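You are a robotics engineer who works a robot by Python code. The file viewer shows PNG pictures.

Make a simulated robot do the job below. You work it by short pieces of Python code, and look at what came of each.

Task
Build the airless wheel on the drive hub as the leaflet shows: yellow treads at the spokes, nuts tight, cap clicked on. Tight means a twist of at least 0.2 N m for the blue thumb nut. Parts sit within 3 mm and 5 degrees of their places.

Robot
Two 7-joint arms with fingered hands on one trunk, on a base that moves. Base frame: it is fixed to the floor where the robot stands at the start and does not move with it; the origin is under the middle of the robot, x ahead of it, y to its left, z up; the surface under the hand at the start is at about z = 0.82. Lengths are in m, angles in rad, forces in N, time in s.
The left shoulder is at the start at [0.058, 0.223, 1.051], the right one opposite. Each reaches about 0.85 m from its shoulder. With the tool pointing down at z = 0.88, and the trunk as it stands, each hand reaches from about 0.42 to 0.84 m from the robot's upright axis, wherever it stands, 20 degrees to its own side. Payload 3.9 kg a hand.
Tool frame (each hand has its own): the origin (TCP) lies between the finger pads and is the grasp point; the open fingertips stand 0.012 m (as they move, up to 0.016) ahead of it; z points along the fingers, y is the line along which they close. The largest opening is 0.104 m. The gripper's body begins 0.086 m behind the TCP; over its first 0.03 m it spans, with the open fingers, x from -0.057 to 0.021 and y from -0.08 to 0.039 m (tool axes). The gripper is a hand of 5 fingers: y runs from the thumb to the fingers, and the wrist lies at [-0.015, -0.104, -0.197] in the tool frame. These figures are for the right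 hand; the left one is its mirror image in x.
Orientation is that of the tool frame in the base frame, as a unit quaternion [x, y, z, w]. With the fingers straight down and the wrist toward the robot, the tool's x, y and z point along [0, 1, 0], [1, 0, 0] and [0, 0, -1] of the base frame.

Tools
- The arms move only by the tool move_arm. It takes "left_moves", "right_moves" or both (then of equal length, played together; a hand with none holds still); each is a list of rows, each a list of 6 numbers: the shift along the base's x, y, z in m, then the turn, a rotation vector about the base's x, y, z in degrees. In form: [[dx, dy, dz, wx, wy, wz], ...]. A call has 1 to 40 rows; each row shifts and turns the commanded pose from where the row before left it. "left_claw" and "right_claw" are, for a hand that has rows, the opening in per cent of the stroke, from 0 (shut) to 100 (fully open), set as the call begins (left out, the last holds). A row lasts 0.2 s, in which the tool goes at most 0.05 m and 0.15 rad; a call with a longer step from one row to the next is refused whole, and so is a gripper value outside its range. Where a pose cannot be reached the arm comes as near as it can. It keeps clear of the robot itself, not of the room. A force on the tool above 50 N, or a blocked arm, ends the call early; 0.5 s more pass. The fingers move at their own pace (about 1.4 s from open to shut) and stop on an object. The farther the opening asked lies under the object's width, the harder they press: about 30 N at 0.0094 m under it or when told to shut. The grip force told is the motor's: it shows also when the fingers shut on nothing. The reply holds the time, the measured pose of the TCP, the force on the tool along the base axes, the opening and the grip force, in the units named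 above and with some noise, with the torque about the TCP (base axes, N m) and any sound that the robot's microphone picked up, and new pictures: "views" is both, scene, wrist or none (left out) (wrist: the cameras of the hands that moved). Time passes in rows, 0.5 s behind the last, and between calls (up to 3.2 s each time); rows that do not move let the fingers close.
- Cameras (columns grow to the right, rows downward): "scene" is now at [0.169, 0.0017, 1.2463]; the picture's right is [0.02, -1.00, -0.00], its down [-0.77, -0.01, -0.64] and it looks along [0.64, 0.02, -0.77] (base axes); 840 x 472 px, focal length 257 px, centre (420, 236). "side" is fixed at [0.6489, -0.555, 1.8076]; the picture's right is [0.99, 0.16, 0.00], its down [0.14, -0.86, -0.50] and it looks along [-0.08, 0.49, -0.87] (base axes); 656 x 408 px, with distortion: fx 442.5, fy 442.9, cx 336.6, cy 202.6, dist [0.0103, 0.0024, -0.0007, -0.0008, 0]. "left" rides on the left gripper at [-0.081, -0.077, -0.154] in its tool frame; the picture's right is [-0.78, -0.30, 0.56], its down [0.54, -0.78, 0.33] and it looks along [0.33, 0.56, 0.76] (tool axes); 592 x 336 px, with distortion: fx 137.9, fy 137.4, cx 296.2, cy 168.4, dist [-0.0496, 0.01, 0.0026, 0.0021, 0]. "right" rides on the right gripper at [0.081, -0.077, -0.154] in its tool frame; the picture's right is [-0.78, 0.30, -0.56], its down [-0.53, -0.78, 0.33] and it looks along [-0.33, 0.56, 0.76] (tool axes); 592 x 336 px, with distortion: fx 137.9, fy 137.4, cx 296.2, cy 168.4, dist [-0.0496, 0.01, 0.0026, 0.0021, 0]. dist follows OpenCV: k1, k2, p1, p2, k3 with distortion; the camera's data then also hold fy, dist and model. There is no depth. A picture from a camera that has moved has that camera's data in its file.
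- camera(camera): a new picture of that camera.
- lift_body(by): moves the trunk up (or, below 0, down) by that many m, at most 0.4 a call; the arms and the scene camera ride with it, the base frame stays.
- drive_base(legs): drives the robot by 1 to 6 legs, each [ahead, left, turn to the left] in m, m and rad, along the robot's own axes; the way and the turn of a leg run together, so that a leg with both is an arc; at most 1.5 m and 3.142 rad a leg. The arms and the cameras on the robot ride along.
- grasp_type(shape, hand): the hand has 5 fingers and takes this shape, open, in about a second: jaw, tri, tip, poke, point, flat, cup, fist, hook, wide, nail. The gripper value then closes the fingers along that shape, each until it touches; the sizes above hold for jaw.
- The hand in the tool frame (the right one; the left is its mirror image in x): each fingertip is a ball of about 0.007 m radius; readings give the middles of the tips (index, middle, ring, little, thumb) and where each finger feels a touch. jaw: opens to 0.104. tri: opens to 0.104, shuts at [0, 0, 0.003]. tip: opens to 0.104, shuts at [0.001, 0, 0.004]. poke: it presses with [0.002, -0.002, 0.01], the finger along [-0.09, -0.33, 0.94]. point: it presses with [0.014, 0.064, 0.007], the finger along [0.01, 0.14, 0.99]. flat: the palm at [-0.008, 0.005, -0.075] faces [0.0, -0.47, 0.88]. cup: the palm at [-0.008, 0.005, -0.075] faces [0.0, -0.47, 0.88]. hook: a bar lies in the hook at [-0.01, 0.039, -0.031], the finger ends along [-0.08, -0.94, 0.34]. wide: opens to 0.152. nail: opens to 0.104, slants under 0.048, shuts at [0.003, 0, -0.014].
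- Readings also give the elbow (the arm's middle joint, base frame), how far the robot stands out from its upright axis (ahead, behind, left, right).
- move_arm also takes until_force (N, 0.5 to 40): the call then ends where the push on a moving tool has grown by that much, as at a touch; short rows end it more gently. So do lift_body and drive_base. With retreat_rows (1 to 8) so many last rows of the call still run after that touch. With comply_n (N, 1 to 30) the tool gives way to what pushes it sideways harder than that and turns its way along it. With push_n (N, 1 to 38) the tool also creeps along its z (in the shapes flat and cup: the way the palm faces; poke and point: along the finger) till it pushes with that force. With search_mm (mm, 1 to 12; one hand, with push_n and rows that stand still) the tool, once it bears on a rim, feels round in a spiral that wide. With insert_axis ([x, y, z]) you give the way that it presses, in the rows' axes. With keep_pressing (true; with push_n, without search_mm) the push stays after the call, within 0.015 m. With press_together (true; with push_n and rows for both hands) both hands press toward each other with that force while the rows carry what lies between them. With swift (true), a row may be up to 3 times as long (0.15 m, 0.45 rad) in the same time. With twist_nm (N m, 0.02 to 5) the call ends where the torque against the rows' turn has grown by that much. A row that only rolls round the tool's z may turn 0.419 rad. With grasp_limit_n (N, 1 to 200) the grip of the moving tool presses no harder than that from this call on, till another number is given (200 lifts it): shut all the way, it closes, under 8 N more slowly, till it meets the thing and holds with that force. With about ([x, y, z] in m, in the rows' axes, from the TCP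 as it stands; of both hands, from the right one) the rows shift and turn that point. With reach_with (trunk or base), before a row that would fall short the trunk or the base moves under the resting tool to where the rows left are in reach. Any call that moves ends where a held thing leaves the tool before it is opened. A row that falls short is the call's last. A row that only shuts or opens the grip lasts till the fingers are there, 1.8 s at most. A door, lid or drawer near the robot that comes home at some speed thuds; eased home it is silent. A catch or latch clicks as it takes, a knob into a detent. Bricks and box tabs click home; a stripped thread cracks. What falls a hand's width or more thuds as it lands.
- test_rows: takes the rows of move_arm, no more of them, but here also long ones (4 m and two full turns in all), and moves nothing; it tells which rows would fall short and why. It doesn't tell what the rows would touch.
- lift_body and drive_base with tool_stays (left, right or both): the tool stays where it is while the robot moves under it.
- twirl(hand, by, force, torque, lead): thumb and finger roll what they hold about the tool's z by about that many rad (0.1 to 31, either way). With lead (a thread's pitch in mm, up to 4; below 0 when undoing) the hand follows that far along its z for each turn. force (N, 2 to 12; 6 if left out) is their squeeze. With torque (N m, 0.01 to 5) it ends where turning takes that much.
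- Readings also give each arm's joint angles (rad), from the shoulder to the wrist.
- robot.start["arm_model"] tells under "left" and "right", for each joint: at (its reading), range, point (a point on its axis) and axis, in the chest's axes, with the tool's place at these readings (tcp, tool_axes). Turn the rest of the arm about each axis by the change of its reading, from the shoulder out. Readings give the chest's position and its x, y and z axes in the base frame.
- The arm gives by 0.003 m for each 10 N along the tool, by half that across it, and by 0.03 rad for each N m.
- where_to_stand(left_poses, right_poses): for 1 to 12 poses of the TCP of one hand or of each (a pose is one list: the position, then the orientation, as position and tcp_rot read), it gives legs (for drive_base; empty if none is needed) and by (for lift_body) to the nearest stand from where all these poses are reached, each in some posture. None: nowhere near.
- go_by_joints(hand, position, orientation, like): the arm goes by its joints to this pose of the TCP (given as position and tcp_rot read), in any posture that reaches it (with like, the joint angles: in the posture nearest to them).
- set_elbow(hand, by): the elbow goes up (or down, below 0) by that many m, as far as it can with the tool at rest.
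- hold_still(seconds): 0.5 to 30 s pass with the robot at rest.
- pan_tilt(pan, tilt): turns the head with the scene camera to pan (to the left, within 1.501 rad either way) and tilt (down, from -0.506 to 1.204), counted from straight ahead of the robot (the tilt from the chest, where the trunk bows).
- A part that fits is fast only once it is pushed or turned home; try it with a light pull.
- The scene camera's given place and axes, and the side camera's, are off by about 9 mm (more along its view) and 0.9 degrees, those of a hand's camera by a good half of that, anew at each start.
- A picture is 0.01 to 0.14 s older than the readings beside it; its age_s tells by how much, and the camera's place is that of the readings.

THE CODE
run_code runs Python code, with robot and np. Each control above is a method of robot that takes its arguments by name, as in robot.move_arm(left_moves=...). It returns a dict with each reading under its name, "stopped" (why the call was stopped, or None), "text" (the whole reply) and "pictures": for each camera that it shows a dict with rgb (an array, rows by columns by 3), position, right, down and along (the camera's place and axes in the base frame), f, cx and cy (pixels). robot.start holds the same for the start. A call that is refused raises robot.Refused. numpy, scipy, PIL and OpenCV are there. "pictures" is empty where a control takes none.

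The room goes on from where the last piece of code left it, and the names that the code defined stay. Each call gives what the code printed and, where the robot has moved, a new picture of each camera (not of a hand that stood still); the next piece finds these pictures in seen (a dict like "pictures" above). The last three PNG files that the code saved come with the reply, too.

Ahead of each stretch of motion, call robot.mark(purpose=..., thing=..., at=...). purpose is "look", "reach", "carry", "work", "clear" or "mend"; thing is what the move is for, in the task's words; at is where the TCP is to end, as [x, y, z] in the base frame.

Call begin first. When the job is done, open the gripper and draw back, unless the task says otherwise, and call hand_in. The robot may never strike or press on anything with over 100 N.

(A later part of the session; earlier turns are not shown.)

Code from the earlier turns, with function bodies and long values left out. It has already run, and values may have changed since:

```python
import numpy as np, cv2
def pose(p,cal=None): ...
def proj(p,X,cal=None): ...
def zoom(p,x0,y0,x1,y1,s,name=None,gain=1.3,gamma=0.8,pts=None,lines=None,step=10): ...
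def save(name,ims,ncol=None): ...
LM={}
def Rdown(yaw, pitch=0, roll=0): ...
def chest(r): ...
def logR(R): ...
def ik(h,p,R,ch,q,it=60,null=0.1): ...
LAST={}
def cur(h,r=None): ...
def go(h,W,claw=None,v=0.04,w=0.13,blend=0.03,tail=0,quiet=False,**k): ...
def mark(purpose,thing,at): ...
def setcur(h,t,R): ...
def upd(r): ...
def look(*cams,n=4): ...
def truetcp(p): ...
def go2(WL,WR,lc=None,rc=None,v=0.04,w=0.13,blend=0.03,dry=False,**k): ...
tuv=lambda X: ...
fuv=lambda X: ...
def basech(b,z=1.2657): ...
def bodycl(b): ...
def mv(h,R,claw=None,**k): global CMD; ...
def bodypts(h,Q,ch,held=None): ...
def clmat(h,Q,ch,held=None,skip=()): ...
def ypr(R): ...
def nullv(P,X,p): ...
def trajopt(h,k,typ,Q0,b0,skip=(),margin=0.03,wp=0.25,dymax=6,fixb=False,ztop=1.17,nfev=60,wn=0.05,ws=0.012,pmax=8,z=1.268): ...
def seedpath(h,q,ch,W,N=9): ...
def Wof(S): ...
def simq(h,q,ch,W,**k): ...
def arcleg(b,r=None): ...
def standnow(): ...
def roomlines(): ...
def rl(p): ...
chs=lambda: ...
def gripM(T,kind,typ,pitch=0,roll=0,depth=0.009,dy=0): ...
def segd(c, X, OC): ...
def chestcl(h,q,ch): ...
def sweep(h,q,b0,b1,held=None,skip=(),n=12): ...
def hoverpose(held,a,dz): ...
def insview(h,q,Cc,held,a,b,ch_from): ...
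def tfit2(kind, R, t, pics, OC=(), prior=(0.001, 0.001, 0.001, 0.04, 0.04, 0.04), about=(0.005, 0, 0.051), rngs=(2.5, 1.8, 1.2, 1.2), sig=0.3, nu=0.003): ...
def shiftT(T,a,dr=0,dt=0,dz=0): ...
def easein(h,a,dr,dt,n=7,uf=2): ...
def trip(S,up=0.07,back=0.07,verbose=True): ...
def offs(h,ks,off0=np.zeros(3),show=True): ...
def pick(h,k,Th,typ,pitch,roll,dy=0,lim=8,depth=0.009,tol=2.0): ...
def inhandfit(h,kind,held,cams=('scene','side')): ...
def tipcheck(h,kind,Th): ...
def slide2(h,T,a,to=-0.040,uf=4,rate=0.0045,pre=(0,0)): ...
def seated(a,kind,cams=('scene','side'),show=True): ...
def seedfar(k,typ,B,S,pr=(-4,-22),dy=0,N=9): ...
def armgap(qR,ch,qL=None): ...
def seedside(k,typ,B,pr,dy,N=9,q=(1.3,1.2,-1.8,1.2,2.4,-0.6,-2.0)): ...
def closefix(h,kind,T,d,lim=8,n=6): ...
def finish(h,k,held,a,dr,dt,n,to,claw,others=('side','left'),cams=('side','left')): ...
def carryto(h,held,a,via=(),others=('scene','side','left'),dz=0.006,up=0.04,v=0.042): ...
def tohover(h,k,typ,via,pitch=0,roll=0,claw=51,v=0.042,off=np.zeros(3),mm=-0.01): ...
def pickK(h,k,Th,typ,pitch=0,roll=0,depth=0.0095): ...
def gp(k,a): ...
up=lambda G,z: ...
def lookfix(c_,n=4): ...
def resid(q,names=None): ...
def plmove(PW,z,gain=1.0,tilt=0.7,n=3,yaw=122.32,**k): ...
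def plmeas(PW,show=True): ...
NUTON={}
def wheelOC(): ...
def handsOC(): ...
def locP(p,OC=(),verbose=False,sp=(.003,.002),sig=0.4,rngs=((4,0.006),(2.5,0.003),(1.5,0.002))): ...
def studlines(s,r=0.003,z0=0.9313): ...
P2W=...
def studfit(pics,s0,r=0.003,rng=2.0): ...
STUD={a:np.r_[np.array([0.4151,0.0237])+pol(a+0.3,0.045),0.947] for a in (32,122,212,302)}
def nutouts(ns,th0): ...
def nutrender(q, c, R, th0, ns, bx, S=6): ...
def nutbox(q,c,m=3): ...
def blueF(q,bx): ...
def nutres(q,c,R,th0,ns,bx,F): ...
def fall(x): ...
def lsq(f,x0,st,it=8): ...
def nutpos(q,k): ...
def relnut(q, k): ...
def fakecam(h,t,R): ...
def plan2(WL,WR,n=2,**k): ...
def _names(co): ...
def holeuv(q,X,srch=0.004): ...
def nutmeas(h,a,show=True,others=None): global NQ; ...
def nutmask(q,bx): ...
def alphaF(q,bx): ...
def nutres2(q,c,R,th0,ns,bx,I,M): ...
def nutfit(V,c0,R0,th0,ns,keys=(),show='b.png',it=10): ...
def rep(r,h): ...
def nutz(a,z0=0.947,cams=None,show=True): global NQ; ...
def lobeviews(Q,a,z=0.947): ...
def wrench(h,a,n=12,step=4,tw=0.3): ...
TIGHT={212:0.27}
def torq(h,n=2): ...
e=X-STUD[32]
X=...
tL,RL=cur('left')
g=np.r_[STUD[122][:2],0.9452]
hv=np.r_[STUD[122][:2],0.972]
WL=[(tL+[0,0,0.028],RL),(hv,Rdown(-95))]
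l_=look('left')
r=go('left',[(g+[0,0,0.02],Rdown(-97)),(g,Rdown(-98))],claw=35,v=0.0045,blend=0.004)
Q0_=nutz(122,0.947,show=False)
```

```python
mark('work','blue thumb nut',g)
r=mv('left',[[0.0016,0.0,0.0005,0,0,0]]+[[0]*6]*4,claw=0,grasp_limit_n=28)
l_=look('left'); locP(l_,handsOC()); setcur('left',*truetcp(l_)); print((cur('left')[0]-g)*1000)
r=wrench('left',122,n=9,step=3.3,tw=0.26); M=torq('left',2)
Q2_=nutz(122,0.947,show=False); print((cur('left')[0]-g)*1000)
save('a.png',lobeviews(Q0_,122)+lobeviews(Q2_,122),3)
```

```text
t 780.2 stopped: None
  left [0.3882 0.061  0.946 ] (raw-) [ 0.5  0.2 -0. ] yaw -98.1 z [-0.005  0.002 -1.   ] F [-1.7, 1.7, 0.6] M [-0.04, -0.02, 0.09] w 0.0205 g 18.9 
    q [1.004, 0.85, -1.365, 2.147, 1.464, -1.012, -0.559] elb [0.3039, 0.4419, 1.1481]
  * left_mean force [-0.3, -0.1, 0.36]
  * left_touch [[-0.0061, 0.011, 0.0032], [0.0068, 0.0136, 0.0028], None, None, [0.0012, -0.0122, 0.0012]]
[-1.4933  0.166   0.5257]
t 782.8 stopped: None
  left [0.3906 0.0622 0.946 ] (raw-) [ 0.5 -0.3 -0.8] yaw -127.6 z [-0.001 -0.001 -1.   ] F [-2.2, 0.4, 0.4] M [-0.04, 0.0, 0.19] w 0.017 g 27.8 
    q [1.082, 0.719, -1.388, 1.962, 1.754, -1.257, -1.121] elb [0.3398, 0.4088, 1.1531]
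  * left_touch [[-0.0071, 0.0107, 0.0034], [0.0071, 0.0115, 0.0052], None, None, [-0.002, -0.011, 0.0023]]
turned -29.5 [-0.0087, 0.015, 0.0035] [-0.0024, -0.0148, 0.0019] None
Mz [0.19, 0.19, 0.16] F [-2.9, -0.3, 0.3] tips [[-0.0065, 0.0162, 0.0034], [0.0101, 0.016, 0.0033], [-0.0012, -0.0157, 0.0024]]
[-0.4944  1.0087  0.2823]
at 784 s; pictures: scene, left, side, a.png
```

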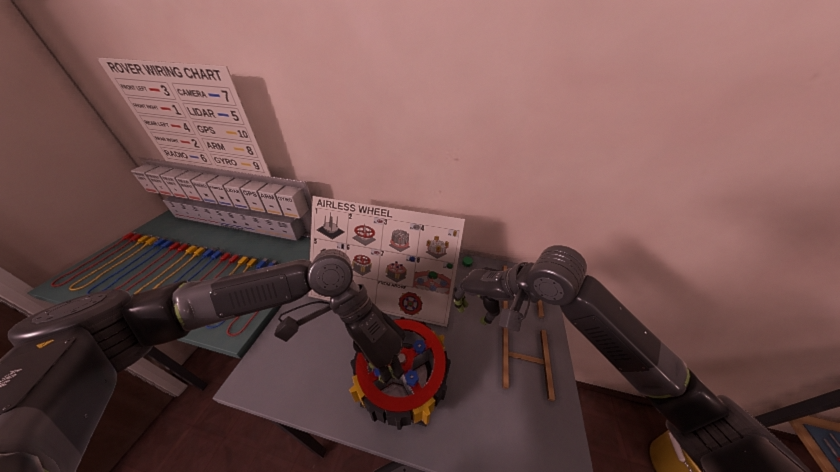

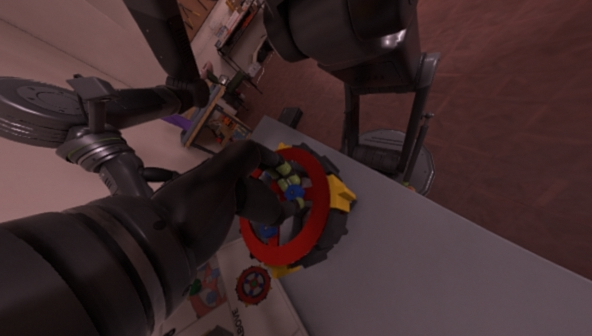

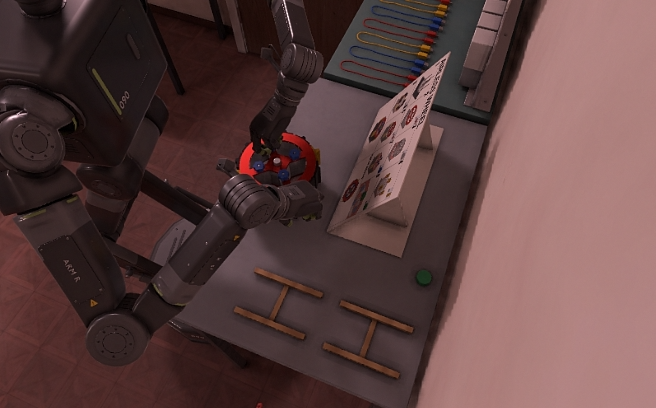

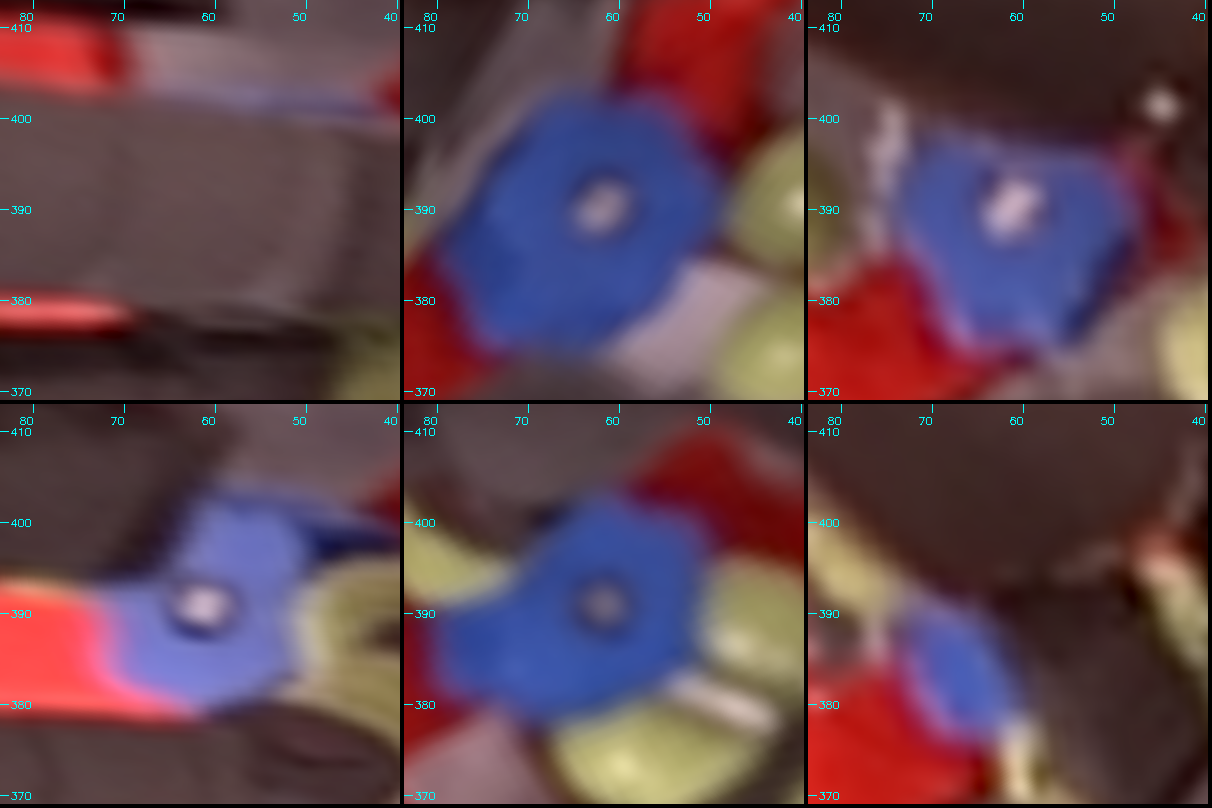

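```python
r=wrench('left',122,n=11,step=3,tw=0.11); M=torq('left',2)
Q3_=nutz(122,0.947,show=False); print((cur('left')[0]-g)*1000)
save('a.png',lobeviews(Q2_,122)+lobeviews(Q3_,122),3)
```

```text
t 785.5 stopped: stopped in row 5 (left hand): the torque grew by the amount asked; the commanded pose is now the measured one
  left [0.3897 0.0625 0.9466] (raw-) [ 0.6 -0.7 -0.2] yaw -139.7 z [-0.003 -0.005 -1.   ] F [-0.4, 1.2, -0.5] M [-0.03, -0.03, 0.29] w 0.017 g 27.8 
    q [1.1, 0.654, -1.393, 1.899, 1.806, -1.379, -1.304] elb [0.3492, 0.3948, 1.1482]
  * left_touch [[-0.0054, 0.0123, 0.0043], [0.0079, 0.0126, 0.0051], None, None, [0.0005, -0.0108, 0.0012]]
turned -12.2 [-0.0073, 0.0147, 0.004] [0.0011, -0.0153, 0.0011] None
Mz [0.29, 0.33, 0.24] F [-0.4, 1.9, 0.6] tips [[-0.0073, 0.0147, 0.004], [0.0101, 0.016, 0.0033], [0.0035, -0.0165, 0.0017]]
[-0.8027  1.2126  0.3461]
at 787 s; pictures: scene, left, side, a.png
```

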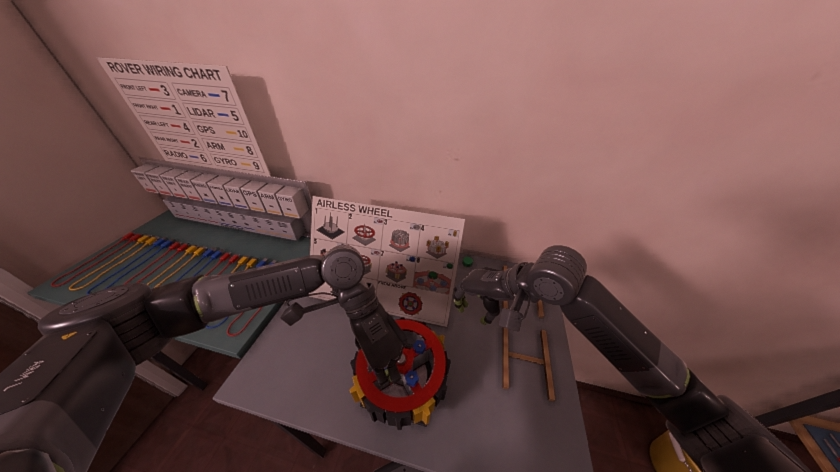

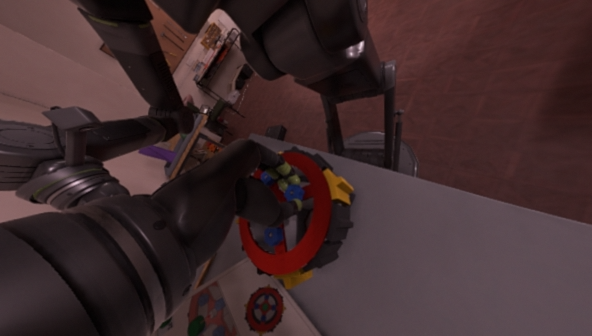

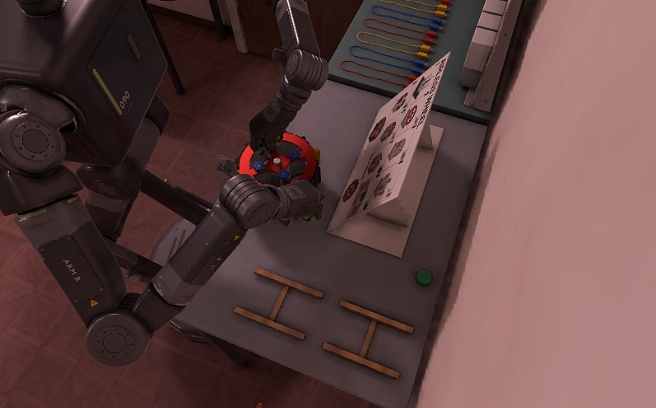

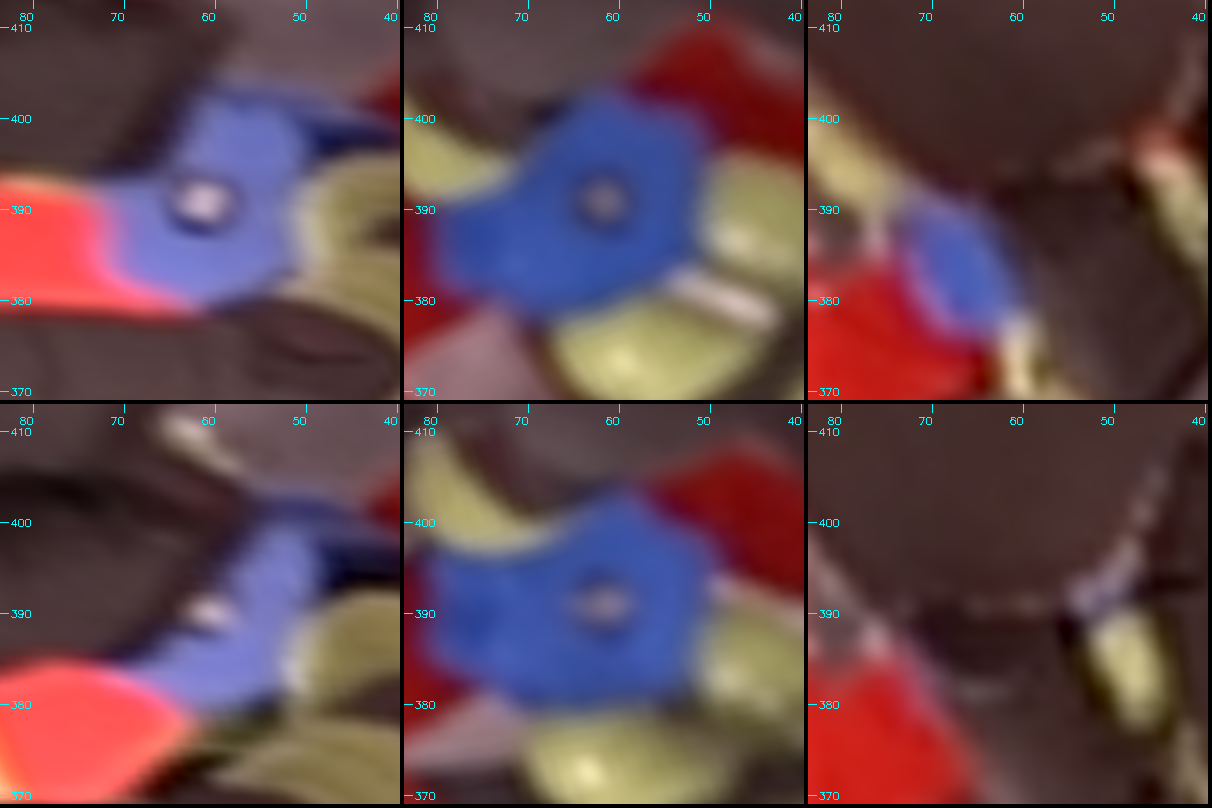

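```python
TIGHT[122]=0.29
tL,RL=cur('left'); mark('clear','blue thumb nut',tL+[0,0,0.03])
r=mv('left',[[0]*6]*2,claw=35); print(r['left_fingertips'])
l_=look('left'); locP(l_,handsOC()); setcur('left',*truetcp(l_)); tL,RL=cur('left')
g=np.r_[STUD[32][:2],0.9452]
WL=[(tL+[0,0,0.028],Rdown(-137)),(g+[0,0,0.028],Rdown(-68)),(g,Rdown(-65))]
mark('reach','blue thumb nut',g)
r=go('left',WL,v=0.014,blend=0.006)
Q0_=nutz(32,0.947,show=False); print((cur('left')[0]-g)*1000)
save('a.png',lobeviews(Q0_,32),3)
```

```text
t 788.2 stopped: None
  left [0.3899 0.0624 0.9462] (raw-) [ 0.8 -0.1  0.1] yaw -140.2 z [-0.004 -0.003 -1.   ] F [-0.3, 0.3, -0.1] M [-0.03, 0.01, 0.02] w 0.0376 g 0.0 
    q [1.101, 0.651, -1.395, 1.895, 1.806, -1.382, -1.307] elb [0.353, 0.3928, 1.1462]
  * left_mean force [-0.38, 0.2, -0.12]
[[-0.0082, 0.0247, 0.003], [0.0089, 0.0246, 0.0036], [0.0246, -0.0064, -0.0568], [0.0356, -0.0088, -0.063], [0.0, -0.0273, 0.0031]]
t 791.7 stopped: None
  left [0.4513 0.0459 0.9452] (raw-) [ 0.6  0.6 -1.2] yaw -65.1 z [-0.002  0.002 -1.   ] F [0.5, -0.2, -0.2] M [0.03, -0.02, -0.01] w 0.0376 g 0.1 
    q [0.988, 0.796, -1.344, 2.128, 1.033, -0.97, 0.155] elb [0.3126, 0.4316, 1.1381]
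    err mm [-1.8666 -1.8807 -0.0141] deg [ 0.1   0.12 -0.12] rows 15
[-0.6371 -0.6647 -0.3779]
at 792 s; pictures: scene, left, side, a.png
```

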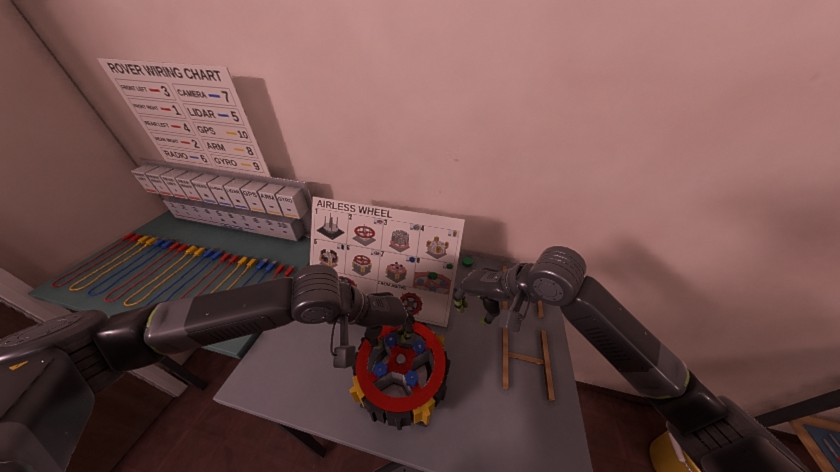

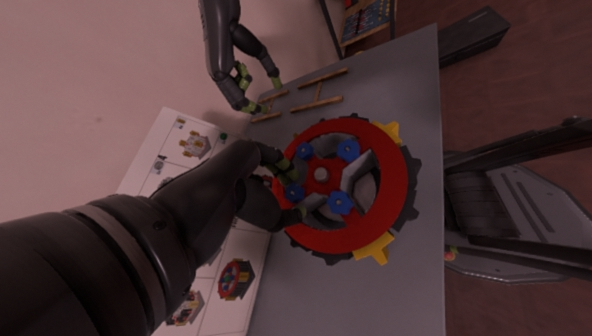

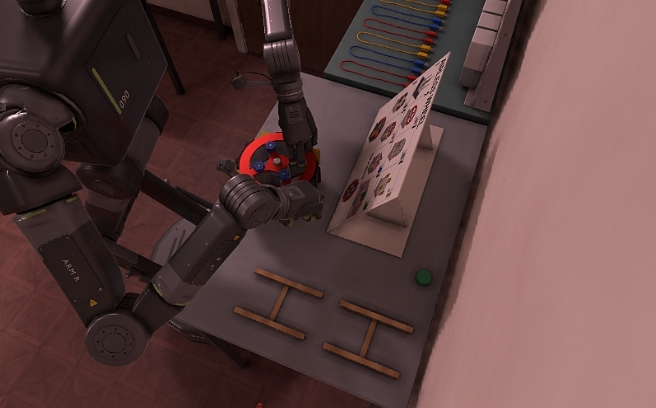

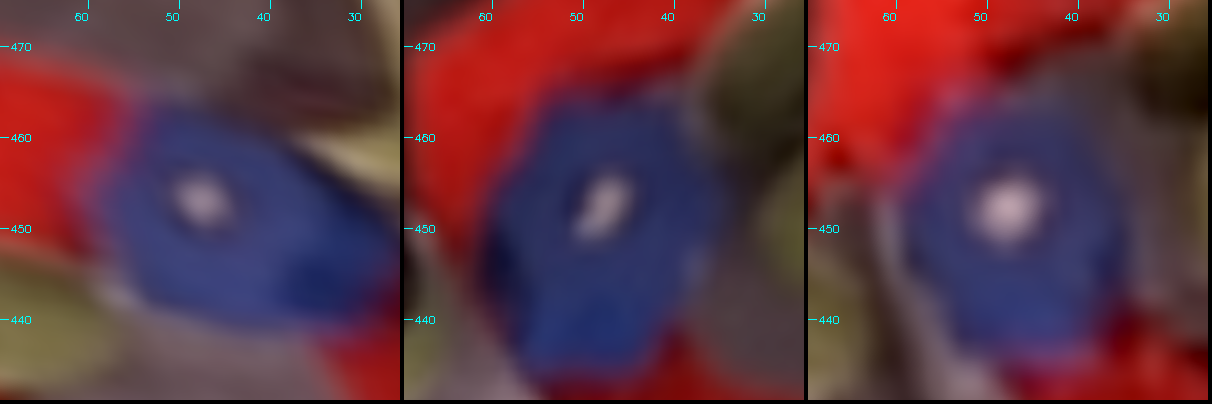

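```python
Q=simq('left',LAST['left_joint angles'],chest(LAST),[cur('left'),(g,Rdown(-150))]); print(clmat('left',Q,chest(LAST))[0][:,2].min(),min(armgap(LAST['right_joint angles'],chest(LAST),q) for q in Q))
mark('work','blue thumb nut',g)
r=mv('left',[[0]*6]*5,claw=0,grasp_limit_n=28)
l_=look('left'); locP(l_,handsOC()); setcur('left',*truetcp(l_))
r=wrench('left',32,n=19,step=3.5,tw=0.27); M=torq('left',2)
Q2_=nutz(32,0.947,show=False); print((cur('left')[0]-g)*1000)
save('a.png',lobeviews(Q0_,32)+lobeviews(Q2_,32),3)
```

```text
0.13298424678691664 0.092
t 794.2 stopped: None
  left [0.4515 0.0446 0.9454] (raw-) [ 0.5  0.2 -0.2] yaw -65.2 z [-0.002  0.001 -1.   ] F [-1.0, -1.1, 0.4] M [-0.04, -0.02, 0.02] w 0.0147 g 19.3 
    q [0.988, 0.798, -1.344, 2.129, 1.033, -0.97, 0.155] elb [0.3128, 0.4306, 1.1393]
  * left_mean force [-0.37, -0.54, 0.06]
  * left_touch [[-0.0065, 0.0099, 0.0033], [0.0077, 0.0107, 0.0044], None, None, [0.001, -0.0119, 0.0024]]
t 799.1 stopped: stopped in row 14 (left hand): the torque grew by the amount asked; the commanded pose is now the measured one
  left [0.4525 0.0464 0.9453] (raw-) [ 1.2 -0.3 -1. ] yaw -111.4 z [-0.004 -0.003 -1.   ] F [-1.8, 0.3, 0.2] M [-0.06, 0.02, 0.27] w 0.0149 g 27.0 
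    q [1.103, 0.675, -1.367, 1.817, 1.717, -1.155, -0.965] elb [0.3515, 0.4019, 1.1516]
  * left_touch [[-0.0058, 0.0112, 0.0047], [0.0079, 0.01, 0.0067], None, None, [0.0017, -0.0123, 0.0033]]
turned -46.3 [-0.0072, 0.0149, 0.0037] [0.0009, -0.0169, 0.0016] None
Mz [0.27, 0.28, 0.31] F [-2.4, 0.9, 0.2] tips [[-0.0072, 0.0149, 0.0037], [0.0112, 0.0129, 0.003], [0.0017, -0.0175, 0.0024]]
[-0.4593 -0.4068  0.2275]
at 800 s; pictures: scene, left, side, a.png
```

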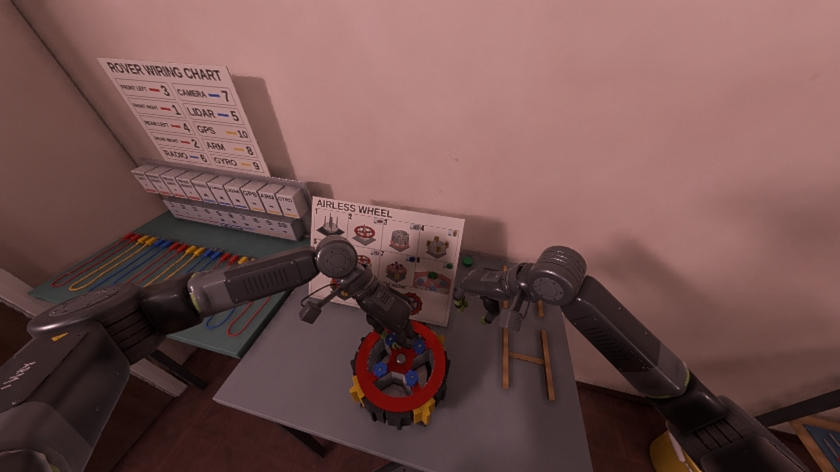

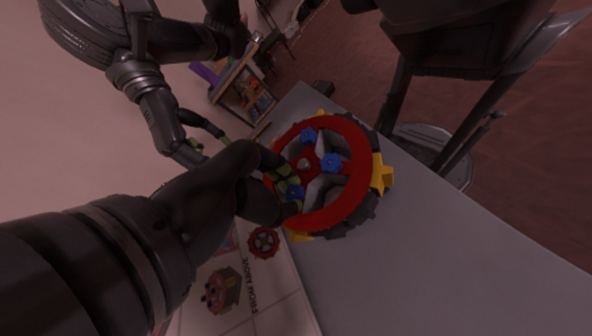

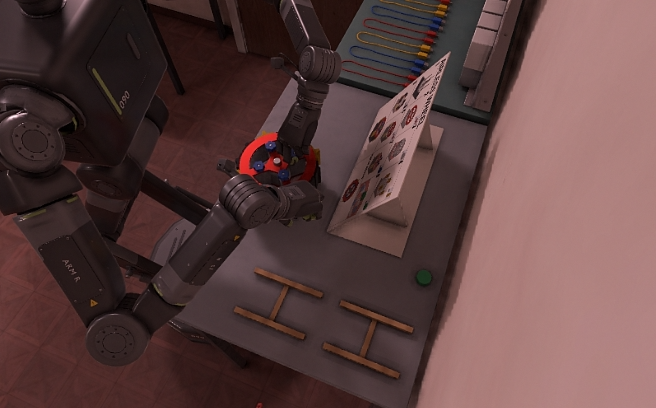

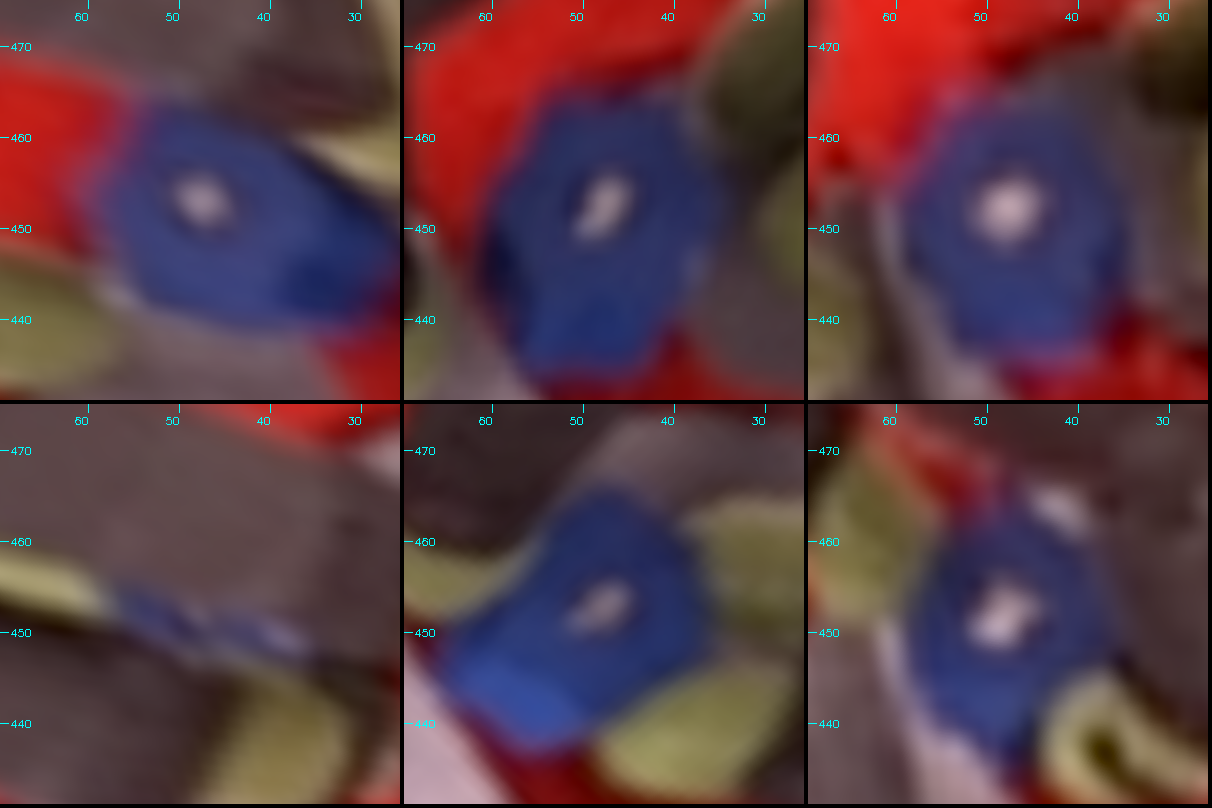

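```python
TIGHT[32]=0.29
pR=Q2_[0]; sd=look('side',n=8); locP(sd,handsOC()); s_=look('scene',n=8); locP(s_,handsOC())
capP=LM['cap']; print(tuv(capP))
ims=[]
for q,w in ((sd,32),(s_,22)):
    u=proj(q,capP); wl=[proj(q,np.array([fuv([uu,v,0.82]) for v in np.linspace(-0.08,0.1,5)])) for uu in(0.86,0.868)]
    ims.append(zoom(q,u[0]-w,u[1]-w,u[0]+w,u[1]+w,int(330/w),gain=2,lines=wl))
save('a.png',ims)
ch=chest(LAST); q0=LAST['right_joint angles']
def chk(t,R,ch,q0,tag=''):
    q,e,m=ik('right',np.array(t),R,ch,q0); M,K,nm,_,_,_,_=clmat('right',np.array([q]),ch); M=M[0]
    print(tag,'err %.3f marg %.2f'%(e,m),q.round(2),'chest',chestcl('right',q,ch),{k:(round(M[K.index(k)].min()*1000),nm[M[K.index(k)].argmin()]) for k in('wall','leaf','table')})
    return q
for b in (standnow(),(0.14,0.006,13.2),(0.13,0.02,22)):
    c_=basech(b,1.268); print('stand',b,bodycl(b).round(3))
    for ro in (-22,-32):
        for ps in (62,77):
            chk(np.r_[capP[:2],0.833],Rdown(ps,0,ro),c_,[0.9,0.6,-1.1,0.8,1.2,-0.9,-0.7],' pick %d %d'%(ps,ro))
        for ps in (77,167): chk(np.r_[P2W[1][:2],0.945],Rdown(ps,0,ro),c_,[0.85,0.5,-1.2,2.1,0.9,-1.2,0.15] if ps<100 else [1.1,0.5,-1.3,1.7,1.8,-1.6,-1.5],' put  %d %d'%(ps,ro))
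```

```text
[0.8151 0.0052 0.8348]
stand [ 0.1001  0.0056 13.173 ] [0.149 0.169 1.    0.235 0.053 0.342]
 pick 62 -22 err 0.002 marg 0.09 [ 1.13  0.05 -0.83  0.13  1.44 -0.65 -1.55] chest 0.183 {'wall': (15, 'curl'), 'leaf': (52, 'cam'), 'table': (6, 'thumb2')}
 pick 77 -22 err 0.029 marg 0.03 [ 1.14  0.05 -0.87  0.07  1.65 -0.83 -1.91] chest 0.185 {'wall': (42, 'curl'), 'leaf': (83, 'wrist'), 'table': (3, 'thumb2')}
 put  77 -22 err 0.000 marg 0.28 [ 0.84  0.45 -1.38  2.23  0.44 -1.29  0.18] chest 0.034 {'wall': (386, 'elbow'), 'leaf': (181, 'thumb2'), 'table': (117, 'thumb2')}
 put  167 -22 err 0.000 marg 0.60 [ 1.05  0.37 -1.33  1.67  1.79 -1.4  -1.85] chest 0.176 {'wall': (309, 'wrist'), 'leaf': (138, 'wrist'), 'table': (117, 'thumb2')}
 pick 62 -32 err 0.000 marg 0.57 [ 1.    0.24 -1.09  0.6   1.23 -0.48 -1.12] chest 0.19 {'wall': (22, 'curl'), 'leaf': (47, 'cam'), 'table': (5, 'thumb2')}
 pick 77 -32 err 0.000 marg 0.26 [ 1.04  0.14 -0.8   0.3   1.54 -0.69 -1.91] chest 0.184 {'wall': (25, 'curl'), 'leaf': (85, 'wrist'), 'table': (5, 'thumb2')}
 put  77 -32 err 0.000 marg 0.24 [ 0.76  0.42 -1.43  2.27  0.19 -1.36  0.14] chest 0.025 {'wall': (399, 'elbow'), 'leaf': (181, 'thumb2'), 'table': (117, 'thumb2')}
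 put  167 -32 err 0.000 marg 0.66 [ 0.94  0.44 -1.23  1.73  1.77 -1.34 -1.99] chest 0.176 {'wall': (310, 'wrist'), 'leaf': (132, 'wrist'), 'table': (117, 'thumb2')}
stand (0.14, 0.006, 13.2) [0.113 0.131 1.    0.22  0.03  0.323]
 pick 62 -22 err 0.000 marg 0.72 [ 0.96  0.32 -1.05  0.78  1.22 -0.66 -0.98] chest 0.199 {'wall': (13, 'curl'), 'leaf': (52, 'cam'), 'table': (5, 'thumb2')}
 pick 77 -22 err 0.000 marg 0.53 [ 0.99  0.25 -0.91  0.57  1.47 -0.82 -1.56] chest 0.193 {'wall': (16, 'curl'), 'leaf': (92, 'wrist'), 'table': (5, 'thumb2')}
 put  77 -22 err 0.000 marg 0.20 [ 0.8   0.4  -1.45  2.31  0.34 -1.38  0.26] chest -0.005 {'wall': (352, 'elbow'), 'leaf': (181, 'thumb2'), 'table': (117, 'thumb2')}
 put  167 -22 err 0.000 marg 0.66 [ 1.02  0.38 -1.35  1.8   1.74 -1.35 -1.74] chest 0.142 {'wall': (309, 'wrist'), 'leaf': (138, 'wrist'), 'table': (117, 'thumb2')}
 pick 62 -32 err 0.000 marg 0.78 [ 0.92  0.38 -1.14  0.95  0.93 -0.52 -0.72] chest 0.204 {'wall': (22, 'curl'), 'leaf': (47, 'cam'), 'table': (5, 'thumb2')}
 pick 77 -32 err 0.000 marg 0.76 [ 0.91  0.36 -1.    0.82  1.4  -0.62 -1.45] chest 0.2 {'wall': (25, 'curl'), 'leaf': (83, 'wrist'), 'table': (5, 'thumb2')}
 put  77 -32 err 0.000 marg 0.18 [ 0.7   0.36 -1.48  2.33  0.08 -1.47  0.18] chest 0.006 {'wall': (372, 'elbow'), 'leaf': (181, 'thumb2'), 'table': (117, 'thumb2')}
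 put  167 -32 err 0.000 marg 0.65 [ 0.91  0.46 -1.26  1.86  1.72 -1.28 -1.88] chest 0.141 {'wall': (310, 'wrist'), 'leaf': (132, 'wrist'), 'table': (117, 'thumb2')}
stand (0.13, 0.02, 22) [0.106 0.139 1.    0.21  0.047 0.315]
 pick 62 -22 err 0.000 marg 0.96 [ 0.87  0.58 -1.01  0.99  1.19 -0.64 -0.84] chest 0.238 {'wall': (13, 'curl'), 'leaf': (52, 'cam'), 'table': (5, 'thumb2')}
 pick 77 -22 err 0.000 marg 0.80 [ 0.87  0.53 -0.88  0.84  1.47 -0.79 -1.41] chest 0.229 {'wall': (16, 'curl'), 'leaf': (92, 'wrist'), 'table': (5, 'thumb2')}
 put  77 -22 err 0.000 marg 0.10 [ 0.74  0.57 -1.39  2.41  0.28 -1.41  0.33] chest -0.003 {'wall': (331, 'elbow'), 'leaf': (181, 'thumb2'), 'table': (117, 'thumb2')}
 put  167 -22 err 0.000 marg 0.58 [ 0.96  0.59 -1.28  1.93  1.73 -1.31 -1.69] chest 0.146 {'wall': (298, 'elbow'), 'leaf': (138, 'wrist'), 'table': (117, 'thumb2')}
 pick 62 -32 err 0.000 marg 1.03 [ 0.83  0.63 -1.08  1.13  0.87 -0.52 -0.58] chest 0.243 {'wall': (22, 'curl'), 'leaf': (47, 'cam'), 'table': (5, 'thumb2')}
 pick 77 -32 err 0.000 marg 0.98 [ 0.81  0.61 -0.97  1.02  1.39 -0.57 -1.33] chest 0.24 {'wall': (25, 'curl'), 'leaf': (83, 'wrist'), 'table': (5, 'thumb2')}
 put  77 -32 err 0.000 marg 0.08 [ 0.64  0.51 -1.43  2.43  0.02 -1.51  0.23] chest 0.005 {'wall': (351, 'elbow'), 'leaf': (181, 'thumb2'), 'table': (117, 'thumb2')}
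 put  167 -32 err 0.000 marg 0.53 [ 0.84  0.67 -1.18  1.99  1.72 -1.23 -1.85] chest 0.144 {'wall': (310, 'wrist'), 'leaf': (132, 'wrist'), 'table': (117, 'thumb2')}
at 800 s; pictures: a.png
```

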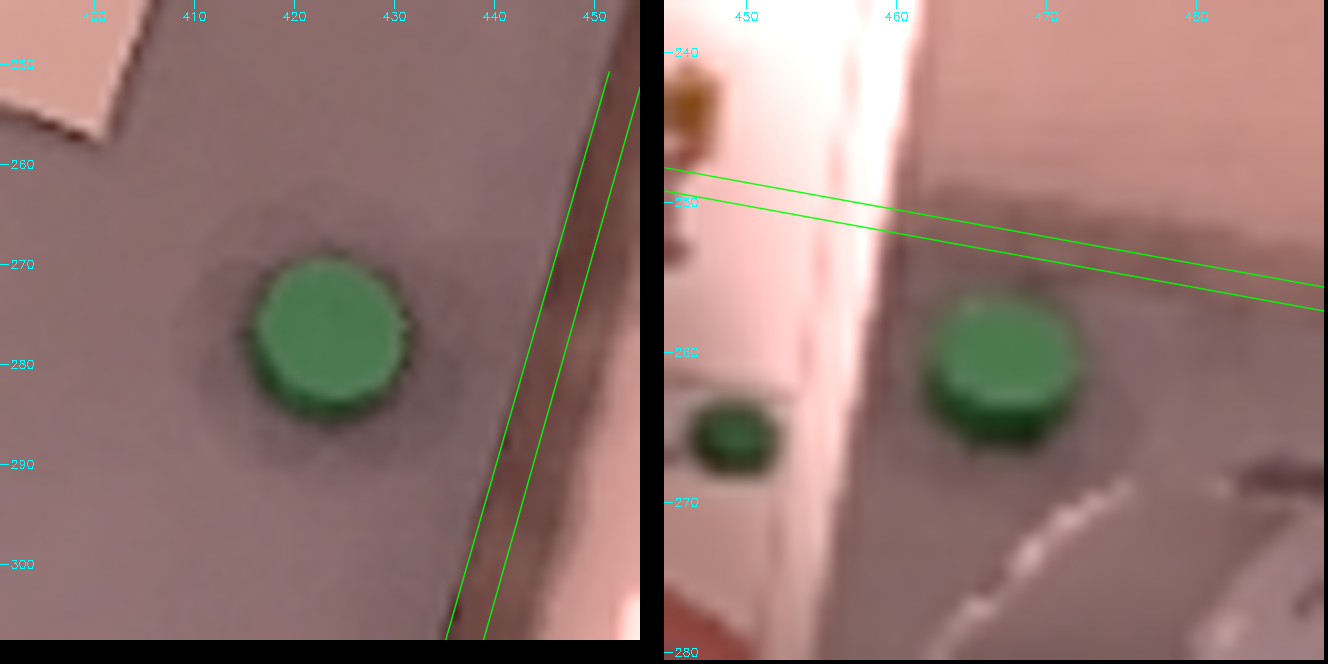

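```python
RO=-28
def capT(c,ps,zc):  # TCP so that the fingertip centres lie at height zc on the cap's axis
    R=Rdown(ps,0,RO); return np.r_[c[:2],zc]-R@[0,0,0.0035],R
tg,Rg=capT(capP,55,0.829); hvC=tg+[0,0,0.022]-Rg[:,2]*0.022
tR,RR=cur('right'); tL,RL=cur('left')
WR=[(fuv([0.60,-0.062,0.95]),Rdown(52,0,-10)),(fuv([0.745,-0.05,0.90]),Rdown(55,0,-24)),(hvC,Rg)]
WL=[(tL+[0,0,0.04],Rdown(-110)),(np.r_[0.445,0.195,0.98],Rdown(-68))]
plan2(WL,WR+[(tg,Rg)]); go2(WL,WR+[(tg,Rg)],dry=True)
tp,Rp=capT(P2W[1],80,0.941)
WB=[(hvC,Rg),(fuv([0.745,-0.055,0.90]),Rdown(55,0,RO)),(fuv([0.56,-0.06,0.975]),Rdown(66,0,RO)),(tp+[0.004,-0.012,0.045],Rp),(tp,Rp)]
print(robot.test_rows(right_moves=[[*(tg-tR),*np.degrees(logR(Rg@RR.T))],[*(tp+[0,0,0.045]-tg),*np.degrees(logR(Rp@Rg.T))],[0,0,-0.045,0,0,0]])['text'])
```

```text
[ 0.52  -0.018  0.974] ypr [50.  0.  0.] [ 0.53  0.66 -0.61  2.1   0.92 -1.38  0.03] [(64, 'wheel', 'index2'), (83, 'wheel', 'thumb2')]
[ 0.532 -0.025  0.97 ] ypr [50.  0. -1.] [ 0.53  0.67 -0.61  2.07  0.92 -1.36 -0.01] [(74, 'leaf', 'index2'), (74, 'wheel', 'index2')]
[ 0.557 -0.038  0.963] ypr [51.  0. -4.] [ 0.54  0.69 -0.61  2.01  0.91 -1.32 -0.1 ] [(59, 'leaf', 'index2'), (62, 'leaf', 'index')]
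[ 0.588 -0.054  0.953] ypr [52.  0. -8.] [ 0.56  0.7  -0.61  1.93  0.9  -1.26 -0.2 ] [(44, 'leaf', 'index'), (46, 'leaf', 'index2')]
[ 0.623 -0.06   0.942] ypr [ 52.   0. -12.] [ 0.59  0.68 -0.63  1.82  0.87 -1.2  -0.3 ] [(32, 'leaf', 'index'), (34, 'leaf', 'index2')]
[ 0.657 -0.057  0.93 ] ypr [ 53.   0. -16.] [ 0.63  0.63 -0.66  1.7   0.84 -1.14 -0.39] [(34, 'leaf', 'index'), (36, 'leaf', 'index2')]
[ 0.692 -0.054  0.918] ypr [ 54.   0. -19.] [ 0.67  0.58 -0.68  1.56  0.82 -1.06 -0.48] [(44, 'leaf', 'index'), (45, 'leaf', 'palm1')]
[ 0.726 -0.051  0.906] ypr [ 55.   0. -22.] [ 0.72  0.53 -0.7   1.41  0.8  -0.98 -0.57] [(56, 'leaf', 'palm1'), (58, 'leaf', 'index')]
[ 0.757 -0.037  0.894] ypr [ 55.   0. -25.] [ 0.78  0.45 -0.73  1.24  0.78 -0.9  -0.65] [(64, 'leaf', 'palm1'), (67, 'table', 'thumb2')]
[ 0.782 -0.012  0.883] ypr [ 55.  -0. -27.] [ 0.84  0.35 -0.75  1.06  0.75 -0.83 -0.71] [(49, 'wall', 'curl'), (54, 'leaf', 'cam')]
[0.803 0.006 0.864] ypr [ 55.  -0. -28.] [ 0.9   0.24 -0.77  0.83  0.77 -0.72 -0.8 ] [(27, 'leaf', 'cam'), (29, 'wall', 'curl')]
[0.811 0.007 0.843] ypr [ 55.  -0. -28.] [ 0.92  0.19 -0.77  0.68  0.82 -0.64 -0.9 ] [(16, 'table', 'thumb2'), (16, 'table', 'index2')]
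[0.814 0.006 0.832] ypr [ 55.  -0. -28.] [ 0.93  0.16 -0.76  0.6   0.86 -0.6  -0.96] [(4, 'table', 'thumb2'), (5, 'table', 'index2')]
chest 0.156
[0.431 0.145 0.945] ypr [-111.    0.   -0.] [ 1.1   0.67 -1.36  1.81  1.72 -1.16 -0.97] [(-16, 'wheel', 'index2'), (2, 'wheel', 'thumb2')]
[0.431 0.145 0.96 ] ypr [-111.    0.   -0.] [ 1.13  0.68 -1.35  1.83  1.73 -1.17 -0.94] [(-2, 'wheel', 'index2'), (14, 'wheel', 'thumb2')]
[0.429 0.155 0.983] ypr [-107.    0.   -0.] [ 1.16  0.73 -1.33  1.89  1.74 -1.17 -0.85] [(21, 'wheel', 'index2'), (33, 'wheel', 'thumb2')]
[0.422 0.177 0.984] ypr [-100.    0.   -0.] [ 1.14  0.83 -1.32  1.95  1.71 -1.12 -0.78] [(22, 'wheel', 'index2'), (41, 'wheel', 'thumb2')]
[0.416 0.2   0.983] ypr [-94.   0.  -0.] [ 1.12  0.92 -1.31  2.    1.68 -1.07 -0.7 ] [(22, 'wheel', 'index2'), (42, 'wheel', 'thumb2')]
[0.41  0.223 0.982] ypr [-87.   0.   0.] [ 1.1   1.01 -1.3   2.05  1.66 -1.02 -0.63] [(33, 'wheel', 'index2'), (49, 'wheel', 'thumb2')]
[0.404 0.245 0.982] ypr [-80.   0.   0.] [ 1.08  1.1  -1.29  2.09  1.63 -0.96 -0.56] [(40, 'wheel', 'index2'), (63, 'wheel', 'thumb2')]
[0.398 0.266 0.981] ypr [-74.   0.   0.] [ 1.06  1.18 -1.29  2.12  1.6  -0.91 -0.49] [(42, 'wheel', 'index2'), (75, 'wheel', 'index')]
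[0.394 0.28  0.98 ] ypr [-70.   0.   0.] [ 1.04  1.23 -1.29  2.14  1.58 -0.88 -0.45] [(48, 'wheel', 'index2'), (76, 'wheel', 'index')]
[0.392 0.287 0.98 ] ypr [-68.   0.   0.] [ 1.04  1.26 -1.29  2.14  1.57 -0.86 -0.42] [(52, 'wheel', 'index2'), (77, 'wheel', 'index')]
chest 0.153
hand gap [0.094 0.107 0.131 0.173 0.197 0.199 0.22  0.224 0.253 0.274 0.267 0.286 0.298 0.305 0.316]
every row is in reach
left fingertips at the last pose, as now bent (base frame): [[0.444, 0.178, 0.976], [0.46, 0.187, 0.977], [0.467, 0.208, 1.046], [0.478, 0.213, 1.051], [0.441, 0.211, 0.978]]
right fingertips at the last pose, as now bent (base frame): [[0.804, -0.149, 0.827], [0.816, -0.156, 0.835], [0.786, -0.175, 0.895], [0.791, -0.18, 0.907], [0.779, -0.195, 0.832]]
every row is in reach
right fingertips at the last pose, as now bent (base frame): [[0.412, 0.049, 0.939], [0.427, 0.047, 0.947], [0.407, 0.017, 1.007], [0.413, 0.015, 1.018], [0.409, -0.003, 0.944]]
at 800 s; pictures: scene, side
```

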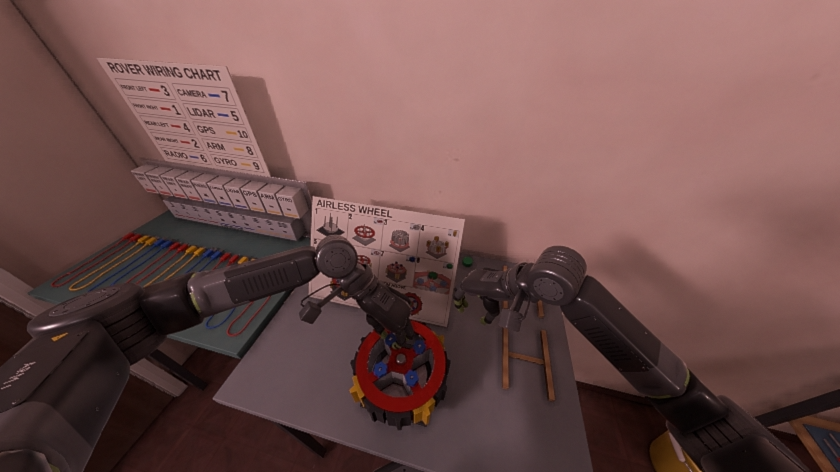

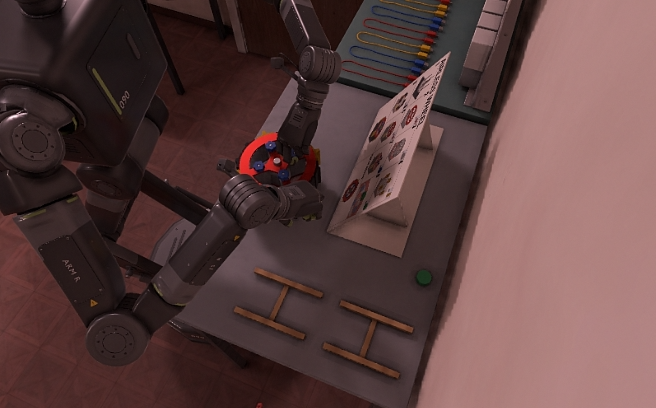

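```python
RO=-30
tg,Rg=capT(capP,60,0.829); hvC=tg+[0,0,0.022]-Rg[:,2]*0.022
mark('clear','blue thumb nut',tL+[0,0,0.04])
r=mv('left',[[0]*6]*2,claw=36)
mark('reach','green cap',hvC)
r=upd(robot.grasp_type(shape='tip',hand='right'))
Q=nutz(32,0.947,show=False); tR,RR=cur('right'); tL,RL=cur('left')
WR=[(fuv([0.59,-0.07,0.95]),Rdown(54,0,-10)),(fuv([0.745,-0.055,0.90]),Rdown(59,0,-26)),(hvC,Rg)]
WL=[(tL+[0,0,0.04],Rdown(-110)),(np.r_[0.445,0.195,0.98],Rdown(-68))]
r=go2(WL,WR,rc=52,v=0.035,blend=0.02)
p=look('right',n=8); l_=look('left',n=8); locP(l_,handsOC(),True); sd=look('side',n=8); locP(sd,handsOC()); s_=look('scene',n=8); locP(s_,handsOC())
th=np.linspace(0,2*np.pi,37); CI=np.c_[np.cos(th),np.sin(th),0*th]
def capview(q,c,r_=0.0185,h_=0.0145,w=0.04,R=np.eye(3),S=300,lines=True):
    u=proj(q,c-[0,0,h_/2]); w=max(12,np.linalg.norm(proj(q,c+w*pose(q)[0][:,0])-proj(q,c)))
    return zoom(q,u[0]-w,u[1]-w,u[0]+w,u[1]+w,int(S/w),gain=2,lines=[proj(q,c+(CI*r_-[0,0,z])@R.T) for z in(0,h_)] if lines else None)
save('a.png',[capview(q,capP) for q in (p,sd,s_)])
save('b.png',[zoom(p,0,0,592,336,2,gain=1.5,lines=rl(p))])
```

```text
t 802.0 stopped: None
  left [0.4527 0.0464 0.9458] (raw-) [ 1.4 -0.5 -1.4] yaw -112.0 z [-0.002 -0.    -1.   ] F [-0.7, 0.0, 0.2] M [0.01, -0.01, 0.0] w 0.0396 g 0.1 
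    q [1.105, 0.672, -1.367, 1.813, 1.721, -1.162, -0.972] elb [0.3534, 0.3982, 1.153]
  * left_mean force [-0.55, -0.03, -0.01]
t 806.3 stopped: None
  left [0.4438 0.194  0.9811] (raw-) [ 0.3 -0.1 -0.3] yaw -68.0 z [-0.004 -0.002 -1.   ] F [-0.6, -0.5, 1.1] M [0.0, 0.0, 0.0] w 0.0396 g 0.1 
    q [1.044, 1.264, -1.293, 2.161, 1.56, -0.862, -0.41] elb [0.2125, 0.5147, 1.2149]
  right [ 0.7842 -0.1659  0.8754] (raw-) [-0.3 -0.6  2.3] yaw 60.0 z [ 0.436 -0.256 -0.863] F [-0.1, -0.1, -0.2] M [0.02, -0.01, 0.02] w 0.052 g 0.0 
    q [0.883, 0.286, -0.773, 0.929, 0.803, -0.742, -0.874] elb [0.3711, -0.3138, 1.0786]
    err left [-1.2204 -0.9628  1.1106] [-0.11  0.23  0.03]
    err right [-1.4063  0.4077  2.2719] [-0.4  -0.19 -0.  ]
locP left [] edges 167 med 0.41 [ 2.1 -0.3 -2.2 -0.9  2.5  1. ]
at 806 s; pictures: scene, right, left, side, a.png, b.png
```

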